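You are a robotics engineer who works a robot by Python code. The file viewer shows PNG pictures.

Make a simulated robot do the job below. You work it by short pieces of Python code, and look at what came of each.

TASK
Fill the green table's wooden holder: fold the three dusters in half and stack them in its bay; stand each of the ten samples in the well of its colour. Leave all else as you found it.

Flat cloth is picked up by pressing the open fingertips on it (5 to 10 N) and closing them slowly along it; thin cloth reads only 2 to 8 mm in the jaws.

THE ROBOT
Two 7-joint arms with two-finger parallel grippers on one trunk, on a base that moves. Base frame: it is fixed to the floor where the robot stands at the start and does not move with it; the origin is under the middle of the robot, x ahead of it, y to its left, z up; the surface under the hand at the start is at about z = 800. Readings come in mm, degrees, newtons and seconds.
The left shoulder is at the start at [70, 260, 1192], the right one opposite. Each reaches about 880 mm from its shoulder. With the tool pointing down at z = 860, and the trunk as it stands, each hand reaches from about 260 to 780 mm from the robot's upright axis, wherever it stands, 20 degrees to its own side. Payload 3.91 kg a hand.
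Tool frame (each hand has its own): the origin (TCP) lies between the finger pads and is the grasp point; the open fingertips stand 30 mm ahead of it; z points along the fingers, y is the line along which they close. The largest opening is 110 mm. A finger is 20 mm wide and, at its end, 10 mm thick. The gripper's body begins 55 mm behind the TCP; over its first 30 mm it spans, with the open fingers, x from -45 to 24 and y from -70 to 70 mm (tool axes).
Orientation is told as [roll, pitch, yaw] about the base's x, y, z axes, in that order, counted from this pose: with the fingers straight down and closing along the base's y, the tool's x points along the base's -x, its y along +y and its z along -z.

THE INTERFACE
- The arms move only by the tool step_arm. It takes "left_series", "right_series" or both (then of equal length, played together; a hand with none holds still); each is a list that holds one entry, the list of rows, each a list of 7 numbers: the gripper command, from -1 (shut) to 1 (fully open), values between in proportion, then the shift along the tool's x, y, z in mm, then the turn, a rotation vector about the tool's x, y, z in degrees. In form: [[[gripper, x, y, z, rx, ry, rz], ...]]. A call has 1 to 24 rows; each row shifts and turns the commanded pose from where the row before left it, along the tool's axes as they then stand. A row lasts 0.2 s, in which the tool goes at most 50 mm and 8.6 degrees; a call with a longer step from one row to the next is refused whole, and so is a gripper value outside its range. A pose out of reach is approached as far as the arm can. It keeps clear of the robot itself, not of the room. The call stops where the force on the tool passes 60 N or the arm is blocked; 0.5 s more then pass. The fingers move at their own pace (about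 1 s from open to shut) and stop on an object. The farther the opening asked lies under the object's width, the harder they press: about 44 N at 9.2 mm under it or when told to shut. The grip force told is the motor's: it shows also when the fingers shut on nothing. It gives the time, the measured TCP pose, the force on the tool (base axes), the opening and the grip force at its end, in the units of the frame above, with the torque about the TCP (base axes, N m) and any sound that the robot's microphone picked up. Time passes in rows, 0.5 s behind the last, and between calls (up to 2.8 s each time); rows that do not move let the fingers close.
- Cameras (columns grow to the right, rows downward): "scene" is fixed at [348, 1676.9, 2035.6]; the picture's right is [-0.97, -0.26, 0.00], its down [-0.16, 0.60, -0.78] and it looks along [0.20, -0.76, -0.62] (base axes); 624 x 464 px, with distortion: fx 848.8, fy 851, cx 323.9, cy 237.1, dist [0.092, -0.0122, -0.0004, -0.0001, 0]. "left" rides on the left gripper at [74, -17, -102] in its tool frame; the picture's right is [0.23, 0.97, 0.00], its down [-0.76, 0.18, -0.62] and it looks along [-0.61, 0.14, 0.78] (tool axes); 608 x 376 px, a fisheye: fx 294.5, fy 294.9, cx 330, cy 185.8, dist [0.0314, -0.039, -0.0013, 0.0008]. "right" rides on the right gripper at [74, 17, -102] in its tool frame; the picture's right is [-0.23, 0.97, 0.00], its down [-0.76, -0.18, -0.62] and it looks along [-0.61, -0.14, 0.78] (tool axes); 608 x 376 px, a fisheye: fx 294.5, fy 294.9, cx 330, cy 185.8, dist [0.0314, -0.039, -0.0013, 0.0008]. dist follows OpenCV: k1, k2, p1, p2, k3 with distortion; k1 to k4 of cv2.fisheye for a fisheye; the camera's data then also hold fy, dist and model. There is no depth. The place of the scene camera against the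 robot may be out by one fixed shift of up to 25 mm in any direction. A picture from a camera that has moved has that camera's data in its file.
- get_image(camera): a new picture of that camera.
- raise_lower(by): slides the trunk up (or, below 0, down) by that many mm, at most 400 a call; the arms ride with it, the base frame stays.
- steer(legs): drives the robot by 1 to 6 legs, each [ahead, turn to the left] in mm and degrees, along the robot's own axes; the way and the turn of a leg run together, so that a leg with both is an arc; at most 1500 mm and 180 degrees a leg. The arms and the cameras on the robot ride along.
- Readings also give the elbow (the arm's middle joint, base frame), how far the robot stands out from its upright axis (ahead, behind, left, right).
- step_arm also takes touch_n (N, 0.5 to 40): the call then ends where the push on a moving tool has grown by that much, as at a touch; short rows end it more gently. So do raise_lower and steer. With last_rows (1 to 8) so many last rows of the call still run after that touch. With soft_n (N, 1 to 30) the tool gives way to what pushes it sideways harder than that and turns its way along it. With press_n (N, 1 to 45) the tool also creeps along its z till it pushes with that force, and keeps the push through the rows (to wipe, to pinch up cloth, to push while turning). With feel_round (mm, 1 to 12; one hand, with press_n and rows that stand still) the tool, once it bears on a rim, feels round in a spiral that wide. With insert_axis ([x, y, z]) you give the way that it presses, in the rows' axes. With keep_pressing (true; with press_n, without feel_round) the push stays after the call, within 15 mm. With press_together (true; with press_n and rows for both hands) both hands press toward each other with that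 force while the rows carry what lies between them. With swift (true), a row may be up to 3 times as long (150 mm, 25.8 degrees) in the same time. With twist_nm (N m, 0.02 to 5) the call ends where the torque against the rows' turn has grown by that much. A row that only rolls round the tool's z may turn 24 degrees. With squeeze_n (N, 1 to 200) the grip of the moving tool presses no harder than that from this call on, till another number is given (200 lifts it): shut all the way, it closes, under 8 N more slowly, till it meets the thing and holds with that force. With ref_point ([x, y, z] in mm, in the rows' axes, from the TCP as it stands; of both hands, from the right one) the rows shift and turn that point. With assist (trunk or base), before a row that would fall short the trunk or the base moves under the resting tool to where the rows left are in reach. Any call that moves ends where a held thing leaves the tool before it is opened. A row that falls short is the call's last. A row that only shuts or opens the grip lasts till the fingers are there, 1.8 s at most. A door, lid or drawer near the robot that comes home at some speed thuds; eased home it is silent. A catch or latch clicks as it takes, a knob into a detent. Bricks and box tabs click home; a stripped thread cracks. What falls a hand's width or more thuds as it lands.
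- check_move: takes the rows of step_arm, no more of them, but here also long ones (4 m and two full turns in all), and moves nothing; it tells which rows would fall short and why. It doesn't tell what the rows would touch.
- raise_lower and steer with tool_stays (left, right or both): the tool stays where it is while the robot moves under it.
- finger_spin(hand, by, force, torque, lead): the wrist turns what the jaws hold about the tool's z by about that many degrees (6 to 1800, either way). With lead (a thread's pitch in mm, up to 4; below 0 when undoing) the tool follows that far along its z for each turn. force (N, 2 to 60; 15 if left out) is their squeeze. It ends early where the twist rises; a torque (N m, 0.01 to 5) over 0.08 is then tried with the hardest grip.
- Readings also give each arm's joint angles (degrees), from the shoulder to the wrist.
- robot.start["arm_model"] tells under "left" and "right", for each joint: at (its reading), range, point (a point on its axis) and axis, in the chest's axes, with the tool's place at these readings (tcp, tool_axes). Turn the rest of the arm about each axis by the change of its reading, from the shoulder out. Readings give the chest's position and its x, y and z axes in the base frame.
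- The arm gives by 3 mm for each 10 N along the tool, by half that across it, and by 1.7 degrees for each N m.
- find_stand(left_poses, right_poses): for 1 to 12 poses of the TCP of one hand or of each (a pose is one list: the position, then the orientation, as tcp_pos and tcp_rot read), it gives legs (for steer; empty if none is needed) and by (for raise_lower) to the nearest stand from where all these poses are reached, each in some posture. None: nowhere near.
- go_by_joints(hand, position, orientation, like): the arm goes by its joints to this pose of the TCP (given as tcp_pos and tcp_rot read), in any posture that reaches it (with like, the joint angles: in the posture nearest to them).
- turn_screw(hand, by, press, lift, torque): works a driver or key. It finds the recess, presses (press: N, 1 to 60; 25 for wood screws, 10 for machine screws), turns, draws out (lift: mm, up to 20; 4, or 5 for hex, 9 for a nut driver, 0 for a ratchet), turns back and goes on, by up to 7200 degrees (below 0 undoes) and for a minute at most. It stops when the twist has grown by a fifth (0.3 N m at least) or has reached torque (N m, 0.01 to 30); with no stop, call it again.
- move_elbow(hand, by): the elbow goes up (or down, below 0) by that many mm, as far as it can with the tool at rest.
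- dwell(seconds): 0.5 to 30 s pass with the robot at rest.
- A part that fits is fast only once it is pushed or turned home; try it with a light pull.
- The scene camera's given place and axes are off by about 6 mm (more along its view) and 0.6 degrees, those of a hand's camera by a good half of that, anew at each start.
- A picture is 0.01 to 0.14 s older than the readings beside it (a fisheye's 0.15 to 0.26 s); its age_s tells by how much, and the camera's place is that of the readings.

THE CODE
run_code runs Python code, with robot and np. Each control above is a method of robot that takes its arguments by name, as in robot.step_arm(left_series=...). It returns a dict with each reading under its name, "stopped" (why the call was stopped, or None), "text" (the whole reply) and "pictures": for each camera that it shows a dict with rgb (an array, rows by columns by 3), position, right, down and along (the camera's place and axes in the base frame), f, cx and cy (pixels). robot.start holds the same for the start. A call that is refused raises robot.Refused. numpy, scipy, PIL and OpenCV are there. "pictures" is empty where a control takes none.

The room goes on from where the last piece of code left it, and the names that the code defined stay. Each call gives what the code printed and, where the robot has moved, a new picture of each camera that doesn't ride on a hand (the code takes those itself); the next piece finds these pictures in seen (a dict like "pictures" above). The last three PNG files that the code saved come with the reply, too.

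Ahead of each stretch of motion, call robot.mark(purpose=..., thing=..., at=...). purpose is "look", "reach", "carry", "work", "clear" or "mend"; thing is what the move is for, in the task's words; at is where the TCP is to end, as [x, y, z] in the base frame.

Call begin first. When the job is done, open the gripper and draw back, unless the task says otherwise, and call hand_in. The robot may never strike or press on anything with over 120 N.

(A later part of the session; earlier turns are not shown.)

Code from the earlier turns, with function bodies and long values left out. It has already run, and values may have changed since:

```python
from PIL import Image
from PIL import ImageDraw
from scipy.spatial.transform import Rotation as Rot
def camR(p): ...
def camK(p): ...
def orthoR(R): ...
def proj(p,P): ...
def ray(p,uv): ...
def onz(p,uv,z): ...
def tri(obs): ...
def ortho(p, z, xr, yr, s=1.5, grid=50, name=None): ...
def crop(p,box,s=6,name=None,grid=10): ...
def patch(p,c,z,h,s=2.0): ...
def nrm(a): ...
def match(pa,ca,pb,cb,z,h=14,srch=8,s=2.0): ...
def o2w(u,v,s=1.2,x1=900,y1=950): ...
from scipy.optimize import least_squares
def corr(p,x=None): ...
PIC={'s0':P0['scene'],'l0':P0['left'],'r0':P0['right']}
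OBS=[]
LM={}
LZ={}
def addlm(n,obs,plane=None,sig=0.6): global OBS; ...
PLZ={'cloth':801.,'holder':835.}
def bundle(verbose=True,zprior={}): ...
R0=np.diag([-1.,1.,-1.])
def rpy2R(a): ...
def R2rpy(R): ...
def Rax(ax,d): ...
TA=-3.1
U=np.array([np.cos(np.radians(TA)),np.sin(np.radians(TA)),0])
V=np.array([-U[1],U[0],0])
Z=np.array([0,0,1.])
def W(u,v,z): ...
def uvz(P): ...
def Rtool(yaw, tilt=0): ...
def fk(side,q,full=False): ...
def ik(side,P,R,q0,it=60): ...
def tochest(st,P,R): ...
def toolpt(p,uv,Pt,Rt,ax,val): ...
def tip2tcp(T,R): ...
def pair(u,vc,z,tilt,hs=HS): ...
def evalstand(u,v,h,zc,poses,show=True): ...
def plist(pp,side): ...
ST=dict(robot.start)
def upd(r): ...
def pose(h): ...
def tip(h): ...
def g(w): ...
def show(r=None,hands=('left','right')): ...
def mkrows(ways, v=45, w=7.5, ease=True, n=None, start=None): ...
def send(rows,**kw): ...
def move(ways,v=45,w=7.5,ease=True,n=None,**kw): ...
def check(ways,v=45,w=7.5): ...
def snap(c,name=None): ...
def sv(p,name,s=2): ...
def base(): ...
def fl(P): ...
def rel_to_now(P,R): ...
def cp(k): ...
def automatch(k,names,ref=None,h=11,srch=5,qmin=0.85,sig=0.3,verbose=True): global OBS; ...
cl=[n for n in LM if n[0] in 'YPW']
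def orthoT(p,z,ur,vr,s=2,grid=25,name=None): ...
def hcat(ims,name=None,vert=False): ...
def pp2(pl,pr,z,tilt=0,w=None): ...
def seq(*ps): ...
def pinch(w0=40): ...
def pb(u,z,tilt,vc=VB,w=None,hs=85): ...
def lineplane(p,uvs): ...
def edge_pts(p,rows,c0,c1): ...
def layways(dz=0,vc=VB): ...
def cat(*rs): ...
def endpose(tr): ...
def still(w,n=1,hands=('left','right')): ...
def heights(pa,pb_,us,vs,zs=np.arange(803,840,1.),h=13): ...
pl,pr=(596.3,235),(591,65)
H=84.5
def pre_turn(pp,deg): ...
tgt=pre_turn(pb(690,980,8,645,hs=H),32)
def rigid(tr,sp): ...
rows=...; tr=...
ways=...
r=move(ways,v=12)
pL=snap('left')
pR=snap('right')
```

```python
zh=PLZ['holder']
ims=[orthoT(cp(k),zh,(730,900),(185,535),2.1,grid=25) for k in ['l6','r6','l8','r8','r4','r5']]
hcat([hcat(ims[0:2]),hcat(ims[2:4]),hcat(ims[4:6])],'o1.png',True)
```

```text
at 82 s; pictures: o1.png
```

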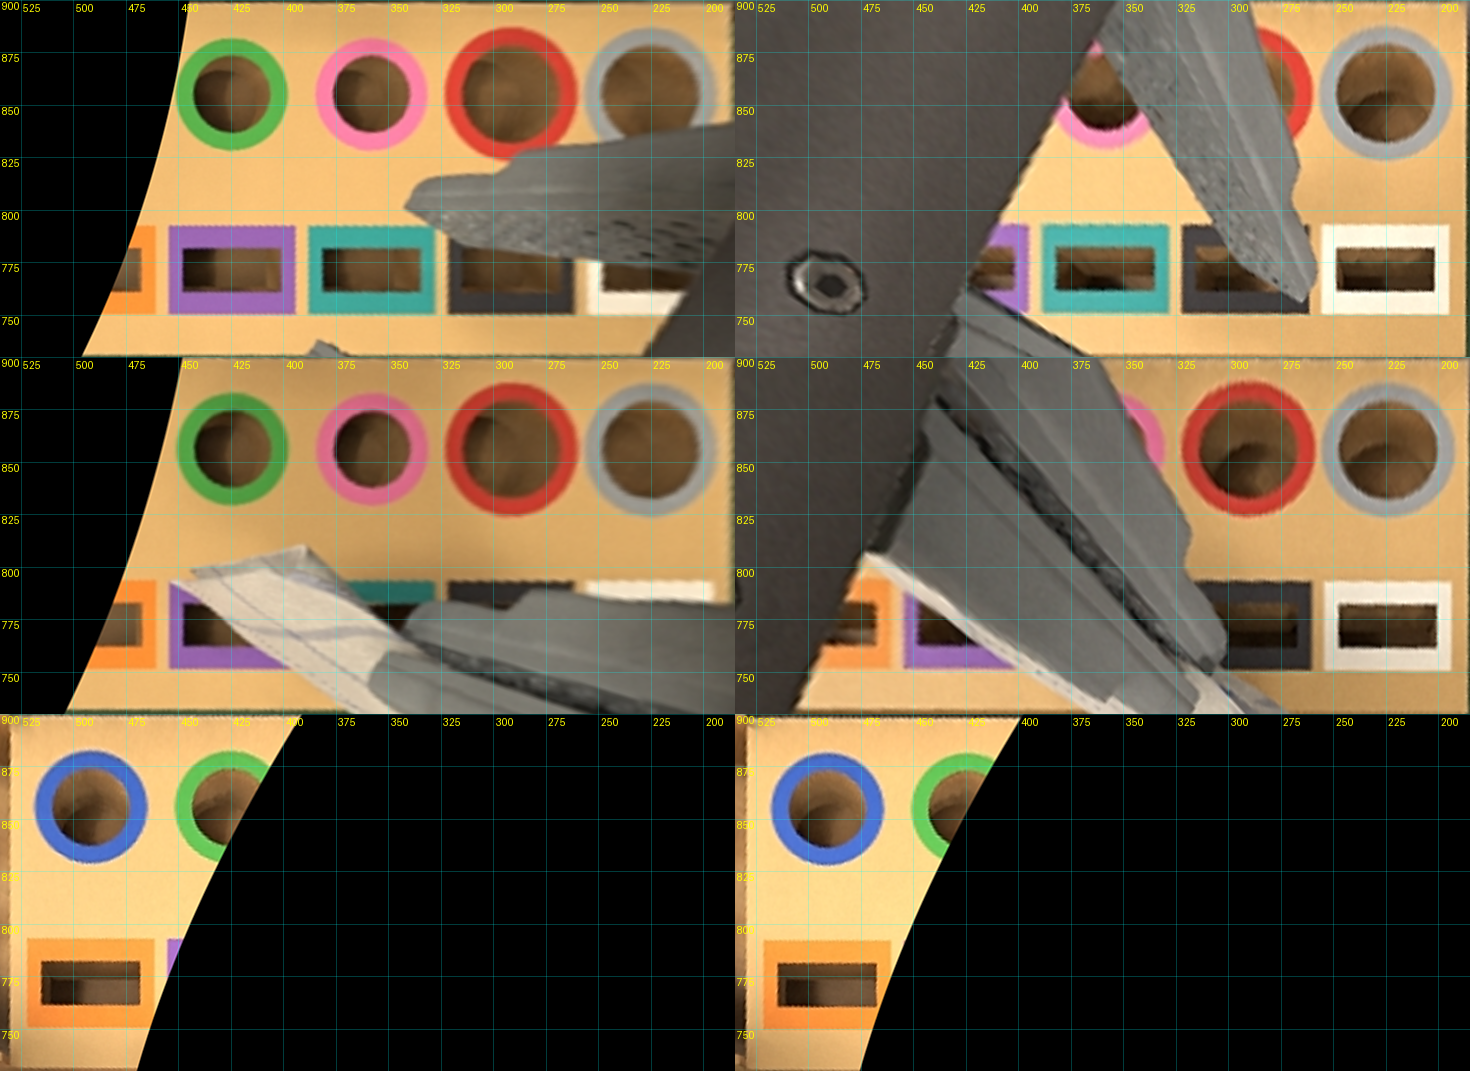

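```python
from scipy.ndimage import map_coordinates
def samp(p,P):
    uv=proj(p,P); im=p['rgb'].astype(float)
    out=np.stack([map_coordinates(im[...,c],[uv[...,1],uv[...,0]],order=1,cval=np.nan) for c in range(3)],-1)
    return out
WELL={'blue':(855.5,491.7,26.7,18.5),'green':(855.5,425.1,26.7,18.5),'pink':(855.5,358.5,26.7,18.5),'red':(855.5,291.9,31.7,23.5),'grey':(855.5,225.3,31.7,23.5),
      'orange':(771.7,491.7),'purple':(771.7,425.1),'teal':(771.7,358.5),'black':(771.7,291.9),'white':(771.7,225.3)}
def edgeoff(p,pts,nrmv,half=2.8):
    t=np.linspace(-half,half,29)
    c=samp(p,pts[:,None,:]+nrmv[:,None,:]*t[None,:,None])
    a=c[:,:3].mean(1); b_=c[:,-3:].mean(1); ok=np.isfinite(c).all((1,2))
    d=b_-a; al=((c-a[:,None])*d[:,None]).sum(-1)/np.maximum((d*d).sum(-1),1)[:,None]
    off=half-np.clip(al,0,1).mean(1)*2*half*29/28+half/28
    return off,a,b_,ok
def fitwell(p,n,z,c0=None):
    w=WELL[n]; c=np.array(w[:2] if c0 is None else c0,float); sz=np.array([w[2],w[2]]) if len(w)==4 else np.array([21.2,30.2])
    for it in range(3):
        if len(w)==4:
            a=np.linspace(0,2*np.pi,72,endpoint=False); N=np.c_[np.cos(a),np.sin(a)]; Q=N*sz[0]
        else:
            s=np.linspace(-.8,.8,16); N=np.r_[[[1,0]]*16,[[-1,0]]*16,[[0,1]]*16,[[0,-1]]*16].astype(float)
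            Q=np.r_[np.c_[np.ones(16),s],np.c_[-np.ones(16),s],np.c_[s,np.ones(16)],np.c_[s,-np.ones(16)]]*sz
        pts=(Q[:,:1]+c[0])*U+(Q[:,1:]+c[1])*V+z*Z; nv=N[:,:1]*U+N[:,1:]*V
        off,a_,b_,ok=edgeoff(p,pts,nv,2.6)
        wood=(b_[:,0]>b_[:,2]*1.25)&(b_[:,0]>110)&(b_[:,1]>b_[:,0]*.6)
        ok&=wood
        if ok.sum()<20: return None
        ma=np.median(a_[ok],0); ok&=np.linalg.norm(a_-ma,axis=1)<35; ok&=np.linalg.norm(b_-a_,axis=1)>25
        if ok.sum()<20: return None
        A=np.c_[N,np.ones(len(N))] if len(w)==4 else np.c_[N,np.abs(N)]
        if np.linalg.svd(A[ok])[1][-1]<1.8: return None
        f=least_squares(lambda x:A[ok]@x-off[ok],np.zeros(A.shape[1]),loss='soft_l1',f_scale=.2); x=f.x
        c+=x[:2]; sz=sz+x[2:]
    return c,sz,int(ok.sum()),float(np.std(f.fun))
def wellobs(k,verbose=True):
    global OBS
    p=cp(k); z=PLZ['holder']
    for n in WELL:
        f=fitwell(p,n,z)
        if f and f[2]>=40 and f[3]<0.45:
            if verbose: print(k,n,f[0].round(1),f[1].round(1),f[2],round(f[3],2))
            nm='w_'+n; OBS=[o for o in OBS if not(o[0]==nm and o[1]==k)]
            X=W(f[0][0],f[0][1],z); OBS.append((nm,k,proj(p,X),0.25)); LZ[nm]='holder'
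            if nm not in LM: LM[nm]=X
OBS=[o for o in OBS if not(o[0].startswith('w_'))]
for k in ['s0','l0','l1','r1','r2','r4','r5','l6','r6','l7','l8','r8']: wellobs(k)
automatch('r6',[n for n in cl if n[0]=='W']); automatch('l6',['W00']); automatch('r4',[n for n in cl if n[0]=='P'])
bundle()
for n in WELL: print(n,uvz(LM['w_'+n]).round(1))
```

```text
s0 blue [854.8 490.8] [26.5 26.5] 72 0.19
s0 green [854.9 424.6] [26.5 26.5] 72 0.17
s0 pink [855.  358.3] [26.6 26.6] 54 0.12
s0 red [854.9 292.2] [31.7 31.7] 72 0.22
s0 grey [855. 226.] [31.7 31.7] 63 0.18
s0 orange [771.8 490.8] [21.  30.5] 64 0.18
s0 purple [771.7 424.4] [21.  30.1] 60 0.25
s0 teal [771.7 358.4] [21.  30.1] 52 0.2
s0 black [771.7 291.9] [21.  30.1] 64 0.21
s0 white [771.7 225.9] [21.1 30.2] 64 0.25
l0 grey [855.9 226.6] [31.7 31.7] 42 0.09
l0 orange [772.4 492.6] [21.2 30.7] 62 0.17
l0 purple [772.4 426.5] [21.1 30. ] 64 0.13
l0 teal [772.3 359.9] [21.  30.1] 64 0.1
l1 grey [856.3 226.6] [31.7 31.7] 55 0.07
l1 white [773. 227.] [21.3 30.4] 64 0.07
r2 blue [856.2 492.3] [26.8 26.8] 72 0.06
r2 green [856.2 425.8] [26.7 26.7] 72 0.09
r2 orange [772.4 492.2] [21.2 30.3] 64 0.05
r4 blue [855.6 491.6] [26.8 26.8] 72 0.04
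r4 green [855.5 425. ] [26.7 26.7] 42 0.07
r4 orange [771.9 491.8] [21.2 30.3] 59 0.07
r5 blue [854.7 491. ] [26.7 26.7] 72 0.05
r5 orange [771.  491.1] [21.2 30.4] 49 0.07
l6 green [855.  424.6] [26.6 26.6] 64 0.06
l6 pink [855.  358.1] [26.7 26.7] 72 0.04
l6 red [855.1 291.6] [31.7 31.7] 65 0.1
l6 grey [854.9 225.2] [31.8 31.8] 50 0.16
l6 purple [771.4 424.5] [21.2 30.2] 64 0.05
l6 teal [771.3 357.9] [21.1 30.2] 64 0.08
r6 grey [855.5 225.1] [31.9 31.9] 72 0.07
r6 teal [772.  358.5] [21.2 30.4] 64 0.07
r6 white [771.6 225.4] [21.2 30.5] 64 0.2
l8 green [856.1 424.2] [26.6 26.6] 72 0.06
l8 pink [855.9 357.8] [26.7 26.7] 72 0.04
l8 red [855.8 291.4] [31.7 31.7] 72 0.1
l8 grey [855.7 225.1] [31.8 31.8] 72 0.11
r8 red [856.1 290.4] [31.9 31.9] 72 0.17
r8 grey [855.6 224. ] [31.9 31.9] 72 0.1
r8 white [771.8 224.1] [21.2 30.3] 56 0.1
r6 3 ['W00', 'W01', 'W10']
l6 1 ['W00']
r4 4 ['P20', 'P30', 'P40', 'P00']
{'scene': [1.03, 4.15, 4.97, 0.46, -0.11, -0.65], 'left': [0.15, 0.6, -5.23, -0.24, -0.12, -0.04], 'right': [1.7, -0.46, 1.04, -0.07, -0.15, 0.21]} {'cloth': np.float64(800.5), 'holder': np.float64(829.1)}
s0 89 rms 0.12 worst pinktop 0.49 []
l0 71 rms 0.11 worst pinktop 0.41 [ 0.21 -0.17 -0.2   0.04 -0.01  0.03]
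r0 8 rms 0.08 worst pinktop 0.2 [-0.2  -0.16  0.24  0.01 -0.06 -0.03]
l1 27 rms 0.09 worst w_white 0.18 [ 0.03 -0.2   0.13 -0.01  0.04 -0.11]
r1 18 rms 0.08 worst W01 0.15 [ 0.04 -0.96 -0.34  0.15 -0.05  0.09]
l2 19 rms 0.09 worst Y20 0.17 [ 0.06  0.45  0.19 -0.04 -0.03  0.07]
r2 23 rms 0.21 worst Y20 0.83 [-0.13 -0.14 -0.55 -0.01 -0.01  0.02]
r4 7 rms 0.07 worst P00 0.1 [-0.05 -0.11 -0.32  0.03  0.01 -0.03]
r5 2 rms 0.06 worst w_orange 0.06 [-0.41  0.33  0.02 -0.03 -0.03 -0.04]
l6 7 rms 0.05 worst w_teal 0.07 [ 0.08 -0.02 -0.16  0.    0.01  0.02]
r6 6 rms 0.13 worst W01 0.19 [ 0.28  0.33  0.67 -0.05  0.03  0.03]
l8 4 rms 0.11 worst w_green 0.18 [-0.38  0.01 -0.11 -0.02 -0.02 -0.03]
r8 3 rms 0.15 worst w_white 0.22 [ 0.65  0.5   0.37 -0.07  0.12 -0.  ]
blue [854.3 491.5 829.1]
green [854.4 425.2 829.1]
pink [854.3 358.9 829.1]
red [854.4 292.6 829.1]
grey [854.2 226.4 829. ]
orange [771.  491.5 829.1]
purple [771.  425.1 829.1]
teal [771.  358.9 829.2]
black [770.9 292.6 829.1]
white [770.8 226.6 829.1]
at 82 s; pictures: none, as the robot has not moved
```

```python
hcat([crop(PIC['s0'],(285,130,360,225),10),crop(PIC['s0'],(410,150,475,220),10)],'c1.png')
crop(PIC['r1'],(10,0,230,230),6,'c2.png')
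hcat([crop(PIC['r6'],(35,0,180,135),5),crop(PIC['l1'],(480,175,590,285),6)],'c3.png')
```

```text
at 82 s; pictures: c1.png, c2.png, c3.png
```

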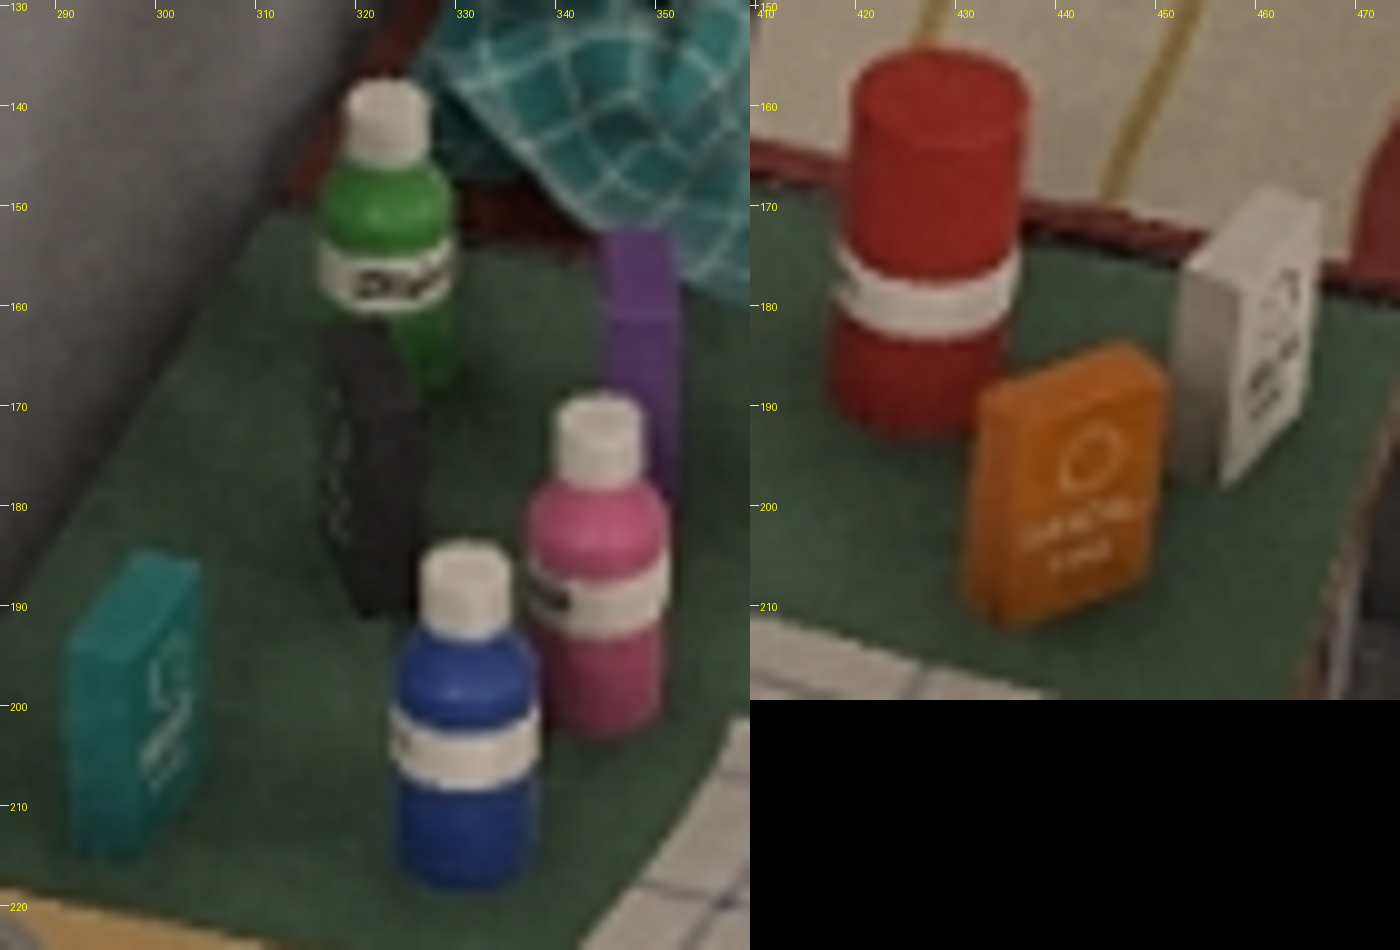

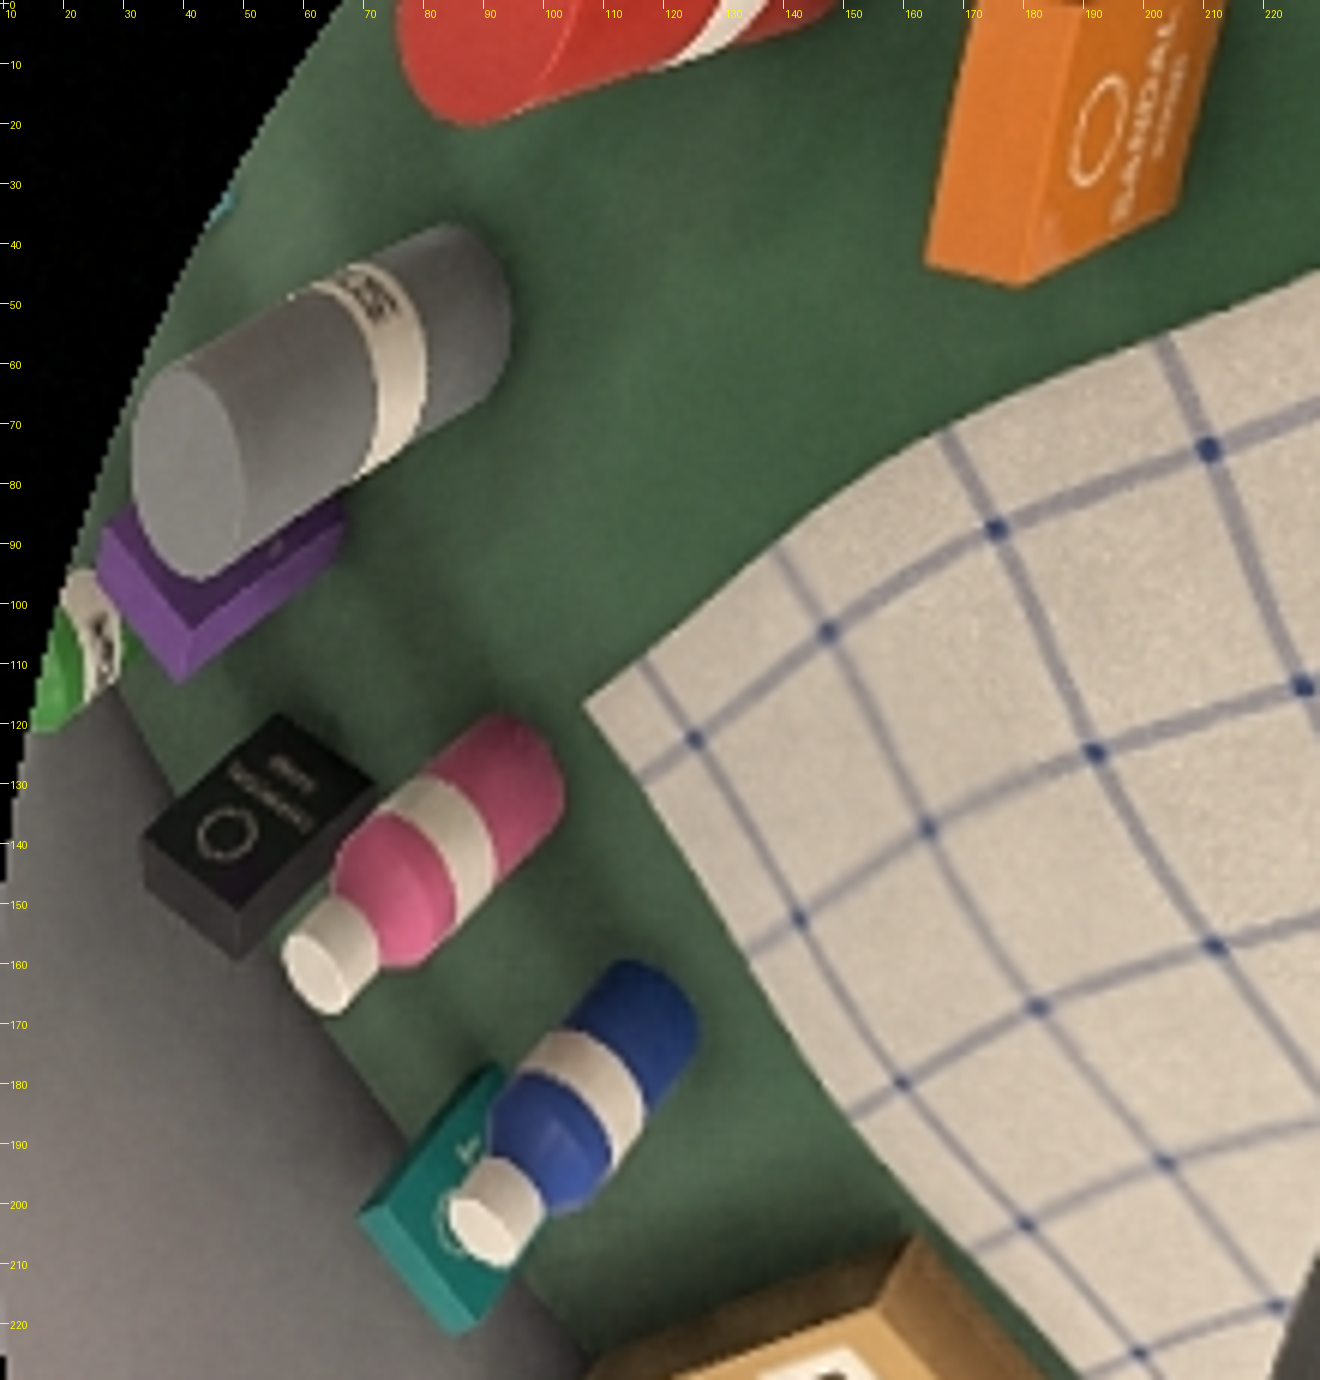

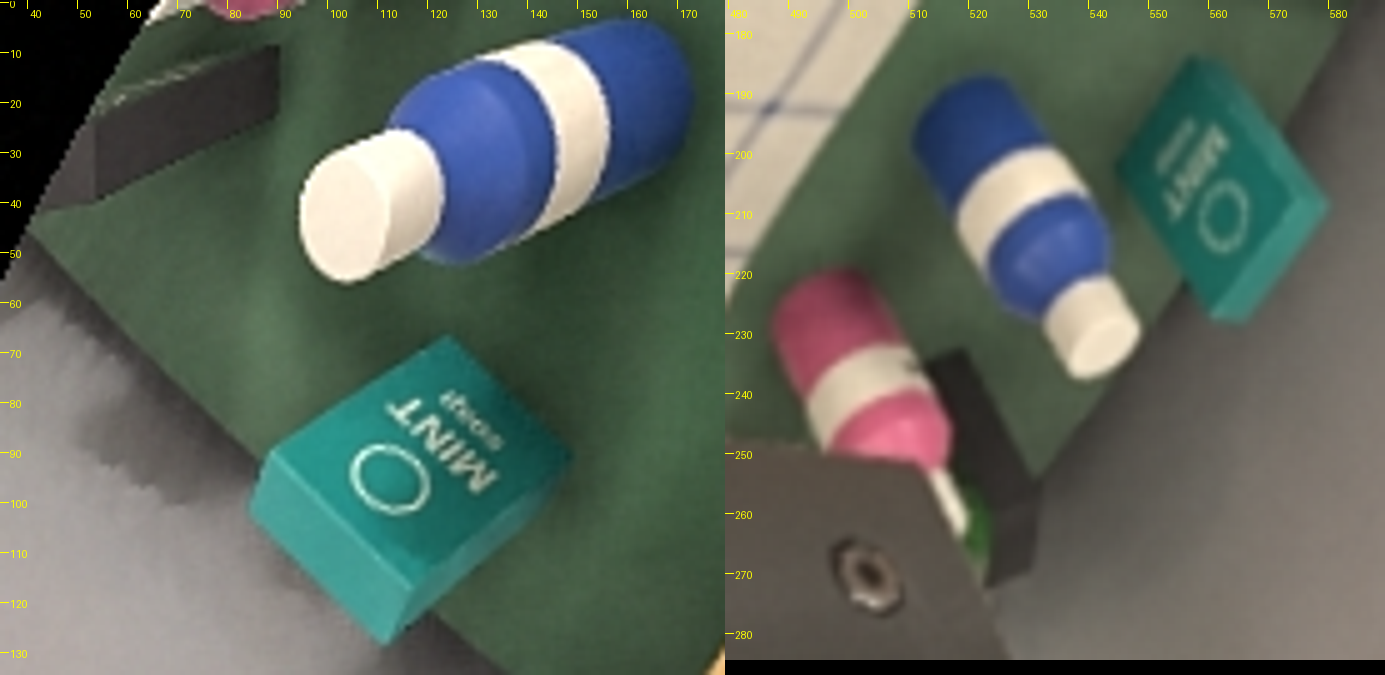

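```python
ZT=800.0
def boxc(b,a,bb,c,dims):
    u,v,yaw=b; L,T,Hh=dims; n=Rax(Z,yaw)@U; l=Rax(Z,yaw)@V
    return W(u,v,ZT)+a*T/2*n+bb*L/2*l+c*Hh*Z
BO={'teal':[('r6',(-1,-1,0),(124,66.5)),('r6',(-1,1,0),(149,91)),('r6',(-1,-1,1),(88.5,90)),('r6',(-1,1,1),(117,116.5)),('r6',(1,-1,1),(84,102)),('r6',(1,1,1),(111.5,128.5)),
 ('s0',(1,-1,1),(298.5,184.5)),('s0',(-1,-1,1),(304.5,185.5)),('s0',(1,1,1),(291,193.5)),('s0',(-1,1,1),(297,195.3)),
 ('l1',(-1,1,0),(557,183.5)),('l1',(-1,-1,0),(544.5,203)),('l1',(-1,1,1),(575,207.5)),('l1',(1,1,1),(580.3,208.7)),('l1',(-1,-1,1),(560,227.3)),('l1',(1,-1,1),(566,228))],
'black':[('r1',(-1,-1,0),(55.8,118.5)),('r1',(-1,1,0),(71.7,129.8)),('r1',(-1,-1,1),(33,139)),('r1',(-1,1,1),(49,151)),('r1',(1,1,1),(49,159.5)),('r1',(1,-1,1),(34,147)),
 ('r6',(-1,1,0),(90.3,8.5)),('r6',(1,1,0),(90.3,22.3)),('r6',(-1,1,1),(53,23)),('r6',(1,1,1),(53.5,40)),('s0',(-1,-1,1),(323,161.3)),('s0',(1,-1,1),(316.3,162.3)),('s0',(-1,1,1),(327.5,170.5))],
'purple':[('s0',(1,-1,1),(344.8,152.7)),('s0',(-1,-1,1),(351.5,152.5)),('s0',(1,1,1),(345.5,161.3)),('s0',(-1,1,1),(352.5,160.7)),('r1',(-1,1,1),(41.5,103.5)),('r1',(1,1,1),(39,113)),('r1',(-1,-1,1),(26.8,87)),('r1',(1,-1,1),(25.3,96)),
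 ('l0',(-1,-1,1),(80,141.5)),('l0',(1,-1,1),(83.5,150)),('l0',(1,1,1),(98,148)),('l0',(-1,1,1),(94.7,138.5)),('l0',(-1,1,0),(114,121)),('l0',(1,1,0),(117,129))],
'orange':[('s0',(1,1,1),(432.7,188.2)),('s0',(-1,1,1),(436.7,191.8)),('s0',(1,-1,1),(447,183.5)),('s0',(-1,-1,1),(451.3,187.2)),('s0',(-1,1,0),(435.5,212.5)),('s0',(-1,-1,0),(448.8,207.5)),('r1',(1,1,1),(163.3,43.7)),('r1',(-1,1,1),(179.3,47.5)),('r1',(-1,1,0),(205.3,34))],
'white':[('s0',(1,1,1),(452.5,176)),('s0',(-1,1,1),(458.7,178.3)),('s0',(1,-1,1),(461,168.2)),('s0',(-1,-1,1),(466.7,170)),('s0',(-1,1,0),(456.8,198.2)),('s0',(-1,-1,0),(464.7,189.5))]}
names=list(BO); init={'teal':(850,110,0),'black':(825,10,20),'purple':(770,-60,15),'orange':(510,10,-30),'white':(480,-60,-10)}
def f(x):
    r=[]
    for i,n in enumerate(names):
        for k,c,uv in BO[n]: r.append(proj(cp(k),boxc(x[3+3*i:6+3*i],*c,x[:3]))-uv)
    return np.concatenate(r)
s=least_squares(f,np.r_[42,16,60,np.concatenate([init[n] for n in names])],loss='soft_l1')
BD=s.x[:3]; BX={n:s.x[3+3*i:6+3*i] for i,n in enumerate(names)}; print(BD.round(1),{n:b_.round(1).tolist() for n,b_ in BX.items()},np.abs(s.fun).max(),s.fun.std())
CY={}
for n,obs in {'red':[('s0',(428.3,159.3)),('l0',(62.7,29.3)),('r0',(536.2,51.5))],'grey':[('s1',(379.5,153.7)),('l0',(72.5,109.5)),('r1',(40.8,78.3))],
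  'pink':[('s0',(344.3,171.8)),('l0',(126,153)),('r0',(576,199.7)),('r1',(61.8,161.3))],'blue':[('s0',(331,186.2)),('r1',(90,204.3)),('r6',(103.3,43)),('l1',(542.3,231.5))],'green':[('s0',(323.2,139.9)),('l0',(82.5,184.3))]}.items():
    X,e=tri([(cp(k),uv) for k,uv in obs]); CY[n]=uvz(X); print(n,CY[n].round(1),np.round(e,1))
def wire(n):
    segs=[]
    if n in BX:
        cs=[(a,b_,c) for a in(-1,1) for b_ in(-1,1) for c in(0,1)]
        for i,c1 in enumerate(cs):
            for c2 in cs[:i]:
                if sum(x!=y for x,y in zip(c1,c2))==1: segs.append(np.linspace(boxc(BX[n],*c1,BD),boxc(BX[n],*c2,BD),6))
    else:
        a=np.linspace(0,2*np.pi,40)
        for r_,h in PROF['can' if n in('red','grey') else 'bottle']:
            segs.append(W(CY[n][0],CY[n][1],ZT+h)+r_*(np.cos(a)[:,None]*U+np.sin(a)[:,None]*V))
    return segs
PROF={'can':[(21,0),(21,86)],'bottle':[(16,0),(16,56),(10,68),(10,82)]}
def overlay(p,box,s,ns,name=None,extra=[]):
    im=crop(p,box,s); d=ImageDraw.Draw(im)
    for sg in sum([wire(n) for n in ns],[])+extra:
        uv=(proj(p,sg)-box[:2]+.5)*s
        if uv.min()>-3000: d.line([tuple(x) for x in uv],fill=(255,255,0),width=1)
    if name: im.save(name)
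    return im
ALL=list(BX)+list(CY)
overlay(cp('r1'),(10,0,230,230),6,ALL,'c1.png'); overlay(cp('r7'),(0,110,170,340),6,['pink','blue','teal','black'],'c2.png'); overlay(cp('r0'),(440,0,608,240),5,ALL,'c3.png')
```

```text
[42.9 17.3 60.7] {'teal': [841.6, 109.6, -4.2], 'black': [820.2, -7.5, 34.6], 'purple': [769.5, -70.4, 19.9], 'orange': [515.6, -11.8, -41.4], 'white': [487.1, -90.7, -15.8]} 1.0624641831669805 0.3502067311336718
red [566.8 -83.9 887.5] [1.  0.7 0.3]
grey [688.8 -68.3 888.3] [0.2 0.2 0.4]
pink [749.5  29.8 883.1] [0.8 0.9 0.3 0.4]
blue [760.5 101.3 883.2] [1.1 0.5 0.6 0.7]
green [845.3 -92.3 882.4] [0.8 0.8]
at 82 s; pictures: c1.png, c2.png, c3.png
```

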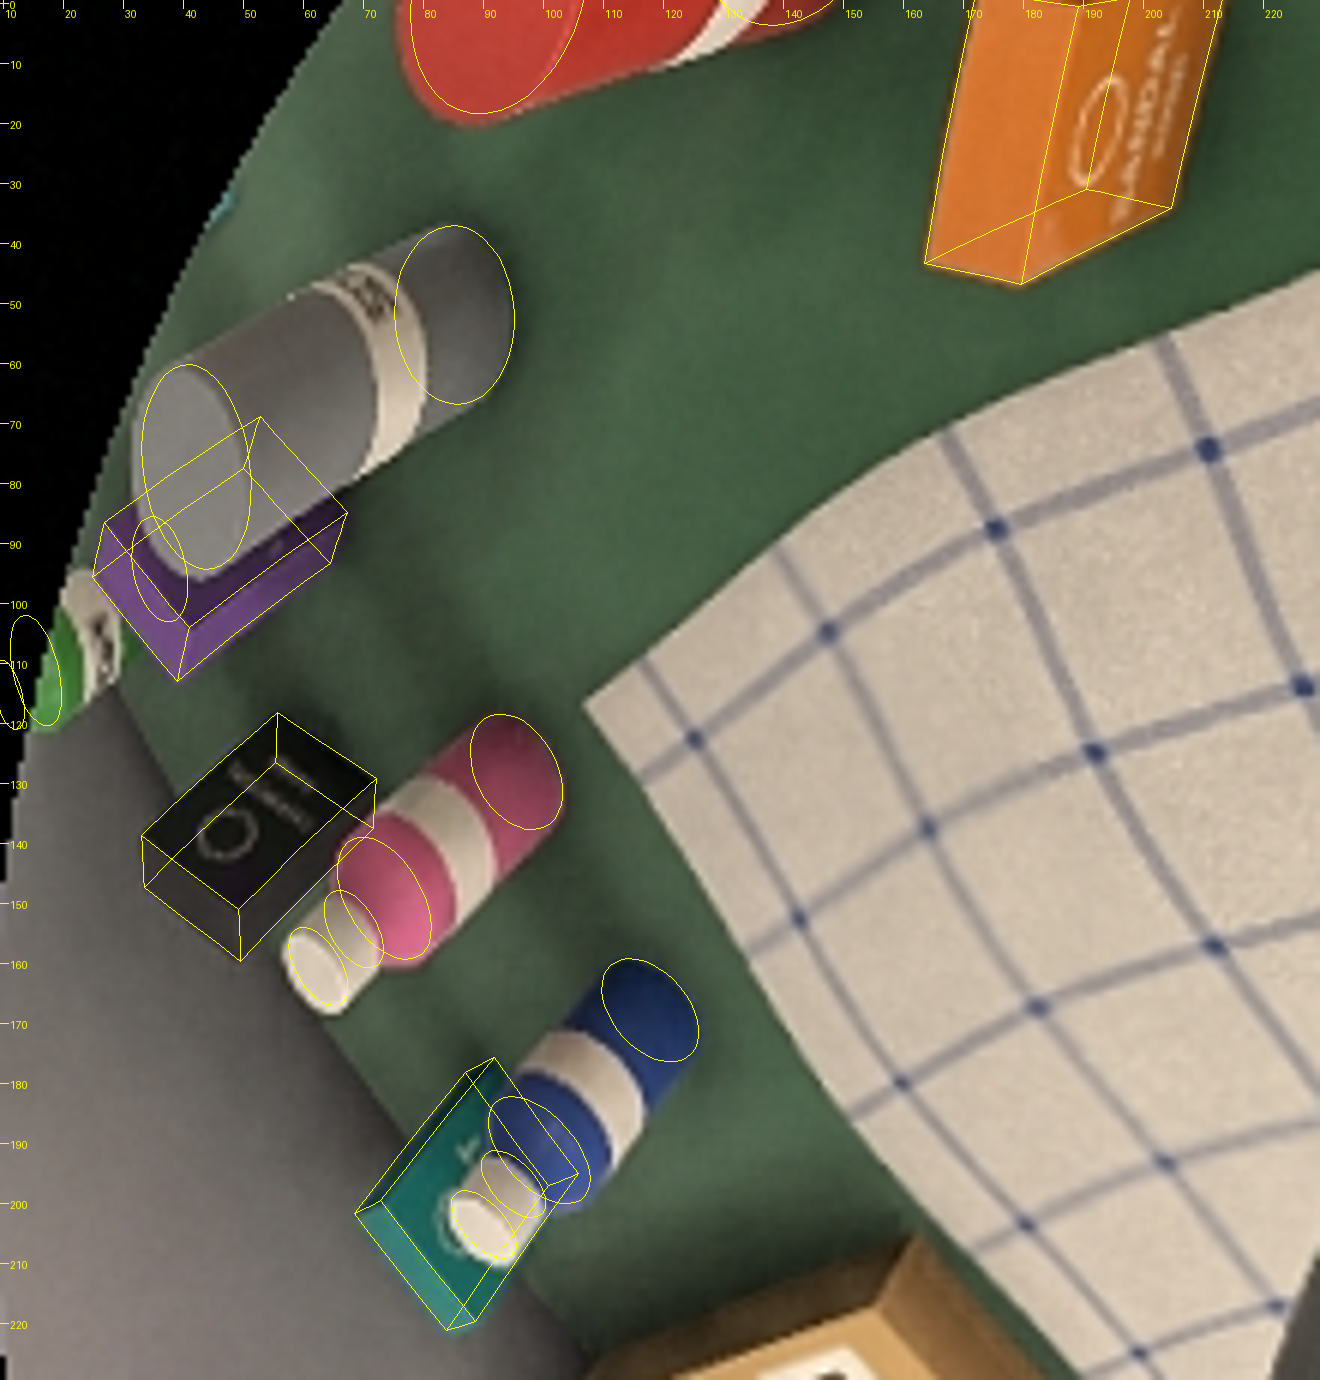

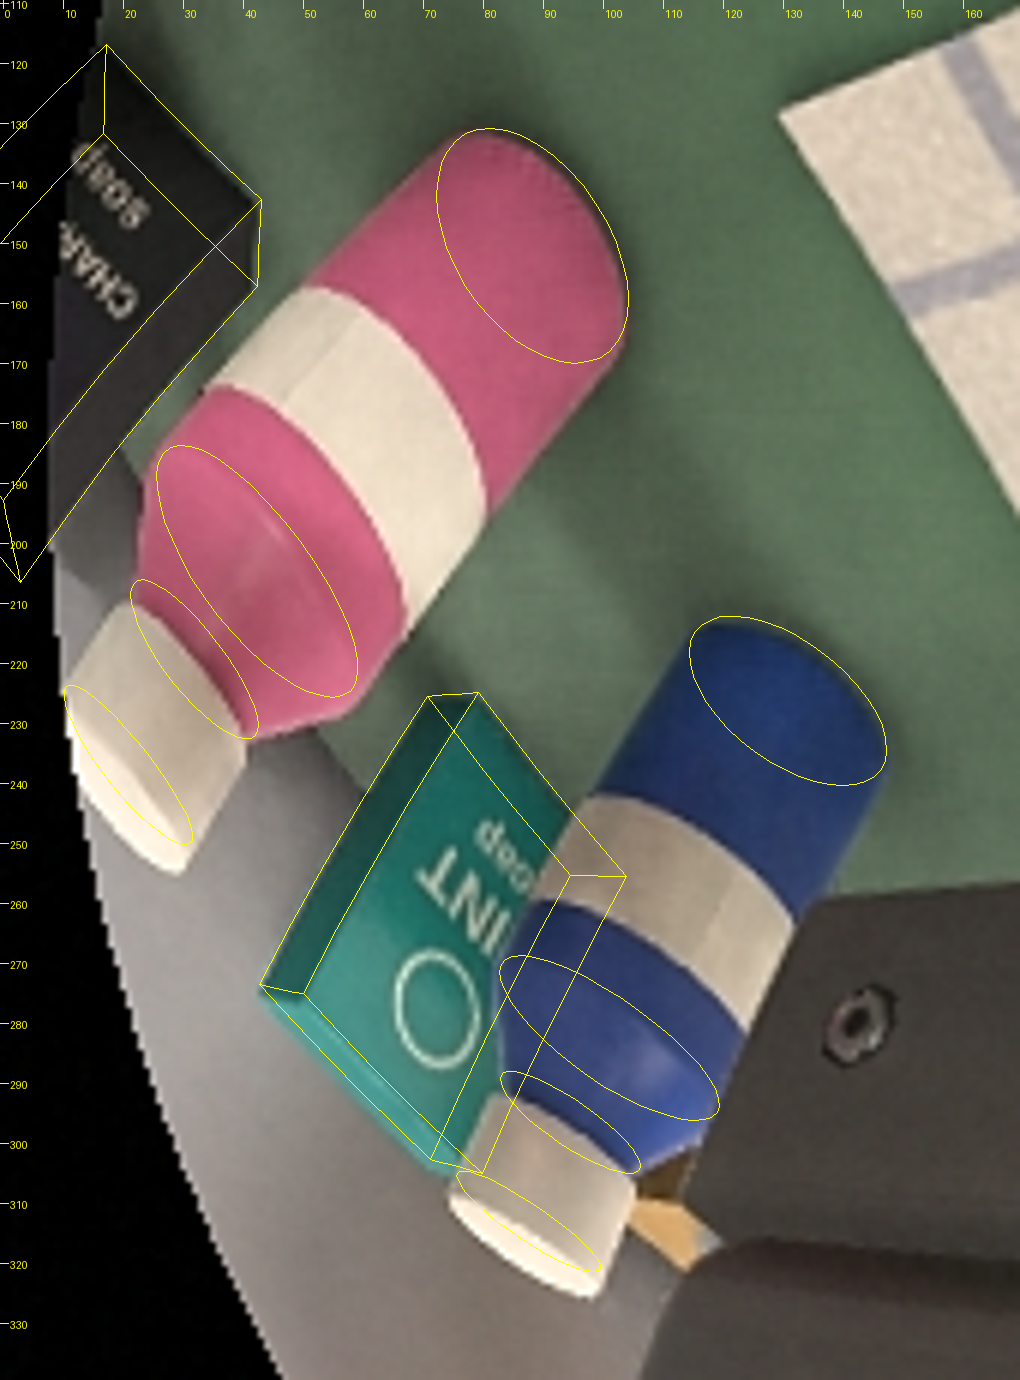

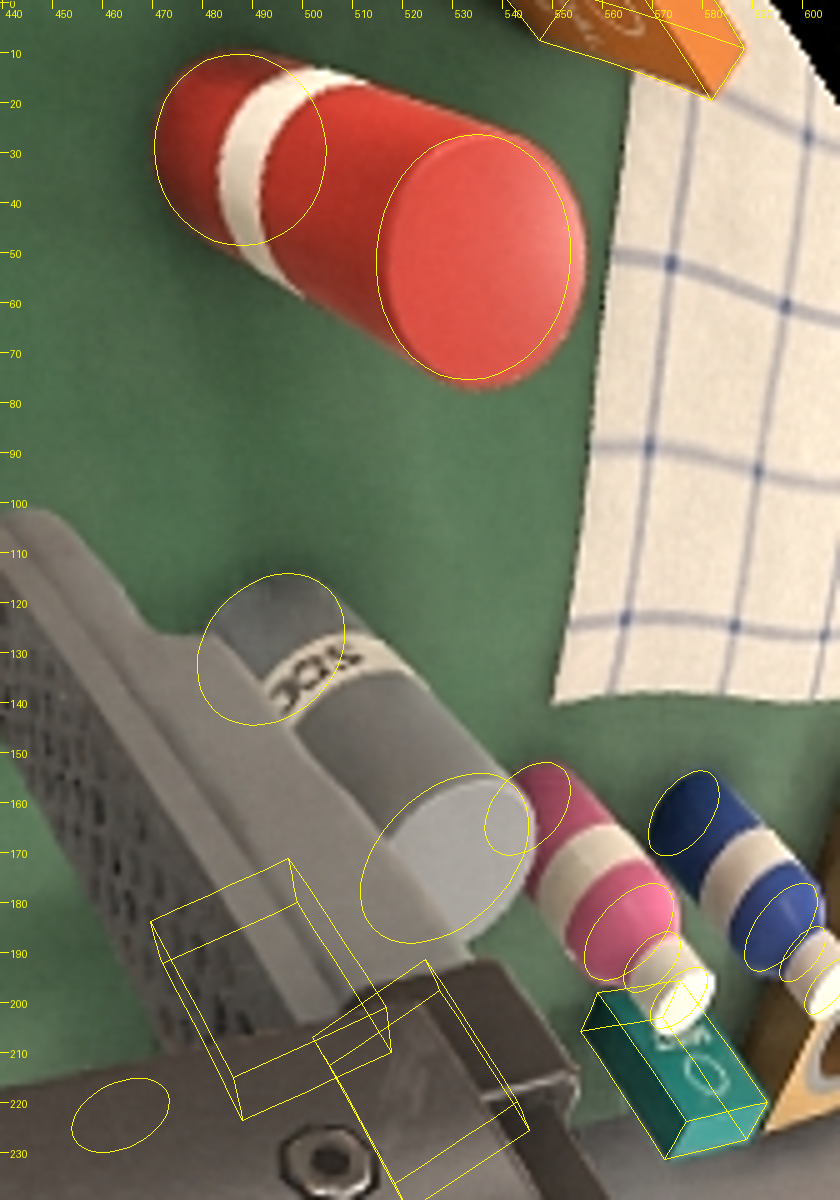

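```python
robot.mark(purpose='clear',thing='white duster',at=fl(pb(735,905,4,670)['left'][0]))
r0_=still(14,1)
r=send(r0_)
ways=seq(pb(756.5,848,8,670.5,w=14,hs=H),pb(750,878,7,670.5,w=14,hs=H),pp2((725,760),(728,570),915,3,w=40))
r=move(ways,v=[14,25,40]); show(r)
pL=snap('left','l9'); pR=snap('right','r9'); pS=snap('scene')
sv(pL,'l.png'); sv(pR,'r.png')
heights(corr(pS),corr(pL),[855,830,805,780],[770,720,670])
def Rg(yaw,tilt):  # yaw against the table; tilt about the closing axis, camera on top
    return Rax(Z,TA+yaw)@R0@Rax([0,1,0],tilt)
print(Rg(180,28)[:,2],Rg(180,28)[:,0])
bb=uvz(np.r_[base()[:2],0]); hh=base()[2]-TA
q0=np.array(ST['right_joint angles'])
def tik(name,T,R):
    p=W(bb[0],bb[1],0); q,e,a=ik('right',*tochest((p[0],p[1],TA+hh,1191),tip2tcp(T,R),R),q0)
    pts=fk('right',q,True)[2]; pw=pts@Rax(Z,TA+hh).T+np.r_[p[:2],1191]
    print(name,round(e),round(a),q.round().astype(int).tolist(),'elbow',uvz(pw[3]).round(),'w5',uvz(pw[4]).round(),'w6',uvz(pw[5]).round())
for n in ['orange','white','purple','black']:
    tik(n,W(BX[n][0],BX[n][1],838),Rg(90+BX[n][2],0)); tik(' well',W(*WELL[n][:2],845),Rg(90,0))
tik('teal',W(BX['teal'][0]+5,BX['teal'][1],836),Rg(176,28)); tik(' well',W(*WELL['teal'][:2],845),Rg(180,28))
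for n in CY:
    tik(n,W(CY[n][0]+6,CY[n][1],840),Rg(180,28)); tik(' well',W(WELL[n][0]+6,WELL[n][1],845),Rg(180,28))
```

```text
l tip uvz [724.8 760.4 915.8] rpy [2.9, -0.3, -93.2] F [0.2, -0.5, -0.2] w 40.2 gf 0.0 q [109, 24, -121, 95, -64, 13, 60]
r tip uvz [728.1 570.3 915.3] rpy [-2.8, 0.3, 87.0] F [0.1, 0.1, 0.2] w 40.0 gf 0.2 q [105, -8, -112, 77, -70, 17, 94]
  > left joints allow a turn about the tool's z of: [240.0, -110.0]
  > right joints allow a turn about the tool's z of: [80.0, -290.0]
855 ['815(0.95)', '814(0.97)', '839(0.63)']
830 ['814(0.96)', '813(0.98)', '803(0.20)']
805 ['813(0.95)', '805(0.75)', '816(0.89)']
780 ['817(0.84)', '804(0.73)', '830(0.83)']
[ 0.46878457 -0.02538846 -0.88294759] [ 0.88165555 -0.04774876  0.46947156]
orange 0 0 [57, 98, -77, 134, -73, -11, 86] elbow [ 356. -165. 1208.] w5 [ 526.  -22. 1134.] w6 [ 516.  -12. 1058.]
 well 0 0 [96, 2, -114, 75, -68, 12, 83] elbow [ 680.  286. 1218.] w5 [ 756.  494. 1141.] w6 [ 772.  492. 1065.]
white 0 0 [48, 109, -79, 125, -59, -5, 41] elbow [ 302. -163. 1258.] w5 [ 490.  -97. 1135.] w6 [ 487.  -91. 1058.]
 well 0 0 [98, 40, -114, 98, -70, 3, 66] elbow [ 648.   41. 1220.] w5 [ 768.  227. 1142.] w6 [ 772.  225. 1065.]
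purple 0 0 [94, 66, -110, 72, -75, 6, -4] elbow [ 542.  -89. 1192.] w5 [ 767.  -62. 1135.] w6 [ 770.  -70. 1058.]
 well 0 0 [97, 12, -114, 85, -68, 9, 82] elbow [ 687.  220. 1223.] w5 [ 760.  427. 1142.] w6 [ 772.  425. 1065.]
black 0 0 [94, 55, -112, 67, -73, 9, -13] elbow [ 594.  -40. 1195.] w5 [ 816.    4. 1134.] w6 [ 820.   -7. 1058.]
 well 0 0 [98, 31, -114, 96, -69, 4, 74] elbow [ 670.   96. 1223.] w5 [ 766.  294. 1142.] w6 [ 772.  292. 1065.]
teal 0 0 [81, 60, -95, 101, -59, -29, -42] elbow [ 568.  -64. 1155.] w5 [ 734.   92. 1103.] w6 [ 744.  117. 1030.]
 well 0 0 [96, 22, -117, 114, -70, -32, 11] elbow [ 684.  156. 1218.] w5 [ 673.  366. 1116.] w6 [ 668.  359. 1039.]
red 0 0 [79, 115, -108, 126, -36, -19, -81] elbow [ 237. -161. 1206.] w5 [ 439. -109. 1101.] w6 [ 470.  -84. 1034.]
 well 0 0 [89, 35, -105, 98, -65, -29, -21] elbow [ 663.   74. 1178.] w5 [ 758.  279. 1116.] w6 [ 758.  292. 1039.]
grey 0 0 [72, 96, -94, 114, -42, -18, -71] elbow [ 360. -165. 1191.] w5 [ 564.  -91. 1103.] w6 [ 592.  -68. 1034.]
 well 0 0 [87, 45, -101, 100, -63, -30, -30] elbow [ 633.   14. 1169.] w5 [ 756.  206. 1114.] w6 [ 758.  225. 1039.]
pink 0 0 [75, 80, -91, 115, -53, -27, -54] elbow [ 459. -137. 1165.] w5 [6.380e+02 1.000e+00 1.105e+03] w6 [ 652.   30. 1034.]
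 well 0 0 [91, 24, -107, 94, -66, -28, -13] elbow [ 682.  139. 1185.] w5 [ 757.  350. 1116.] w6 [ 758.  359. 1039.]
blue 0 0 [79, 70, -95, 118, -61, -33, -40] elbow [ 519. -104. 1158.] w5 [ 661.   74. 1107.] w6 [ 663.  101. 1034.]
 well 0 0 [90, 4, -108, 76, -68, -23, -9] elbow [ 684.  273. 1183.] w5 [ 752.  487. 1116.] w6 [ 758.  492. 1039.]
green 0 0 [77, 75, -91, 79, -48, -7, -79] elbow [ 488. -123. 1161.] w5 [ 714. -101. 1103.] w6 [ 748.  -92. 1034.]
 well 0 0 [91, 14, -109, 86, -67, -26, -9] elbow [ 689.  207. 1188.] w5 [ 755.  420. 1116.] w6 [ 758.  425. 1039.]
at 85 s; pictures: scene, l.png, r.png
```

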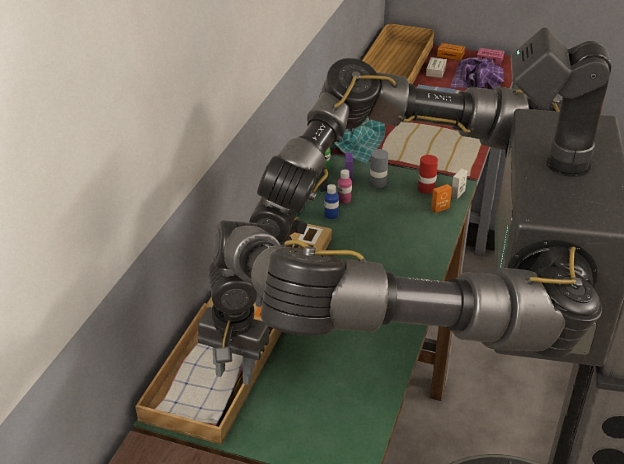

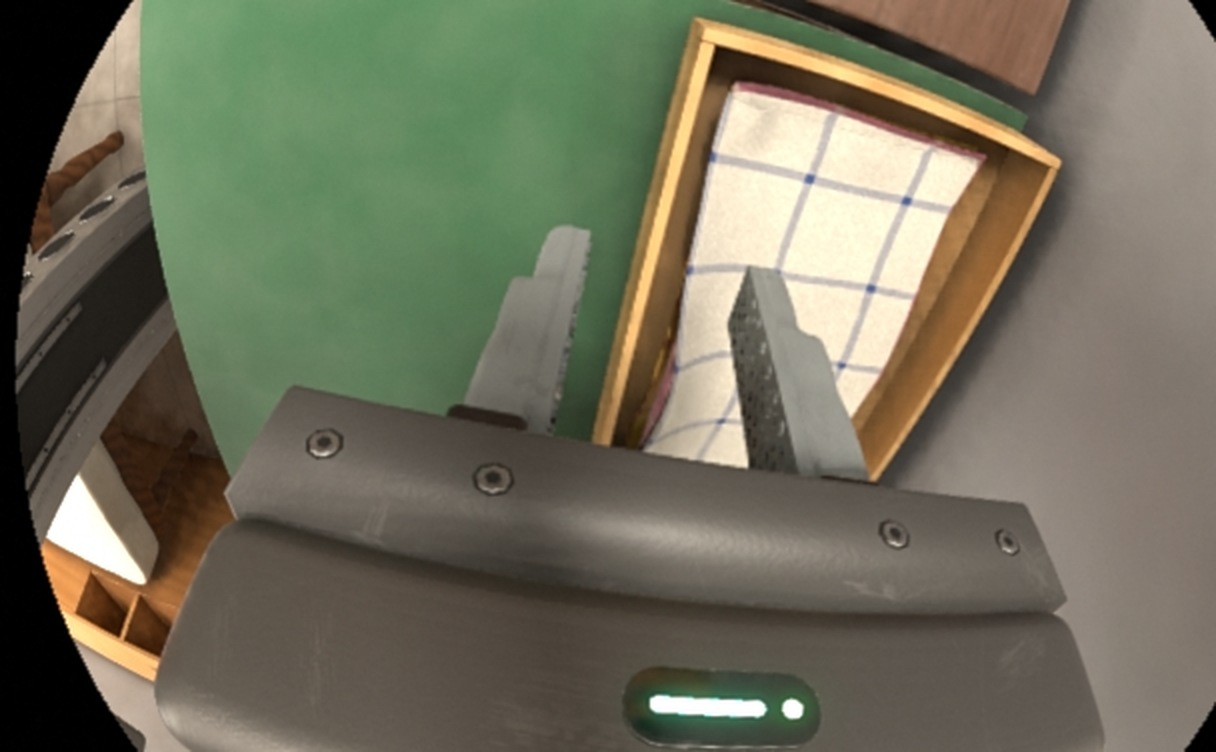

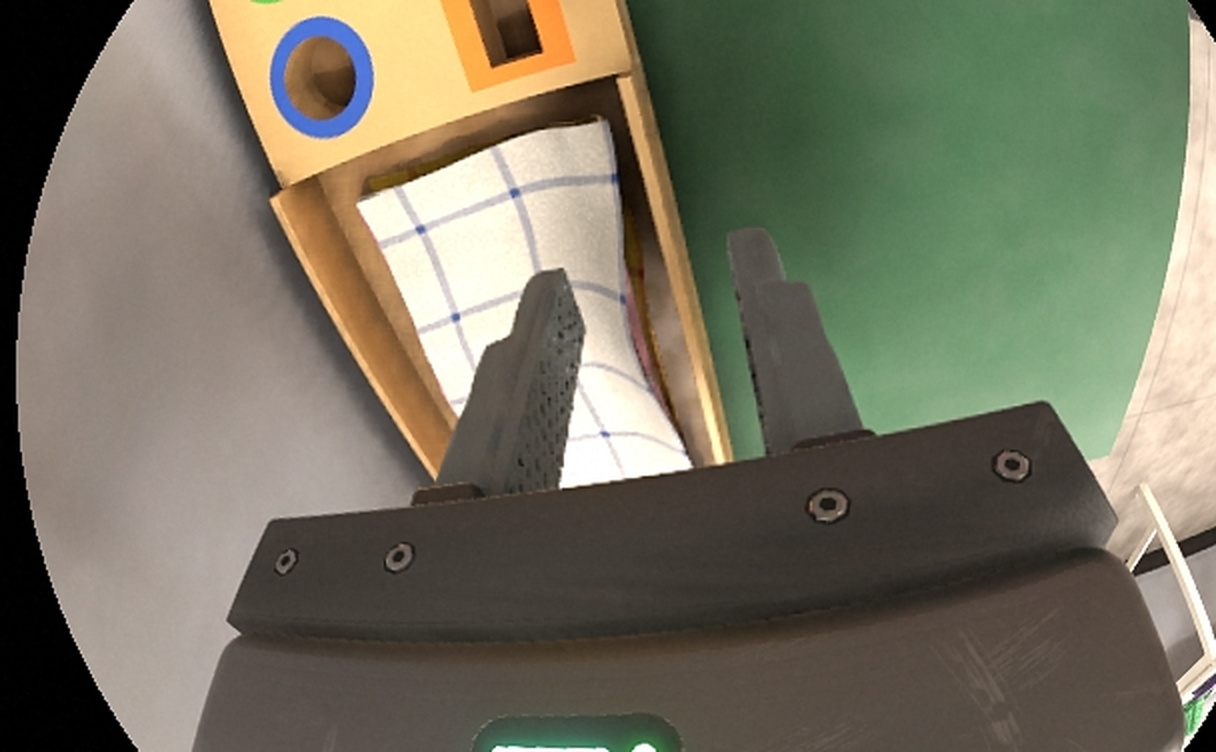

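```python
hcat([crop(pL,(310,30,500,240),4),crop(pR,(170,50,360,240),4)],'c1.png')
crop(pS,(140,315,280,440),8,'c2.png')
```

```text
at 85 s; pictures: c1.png, c2.png
```

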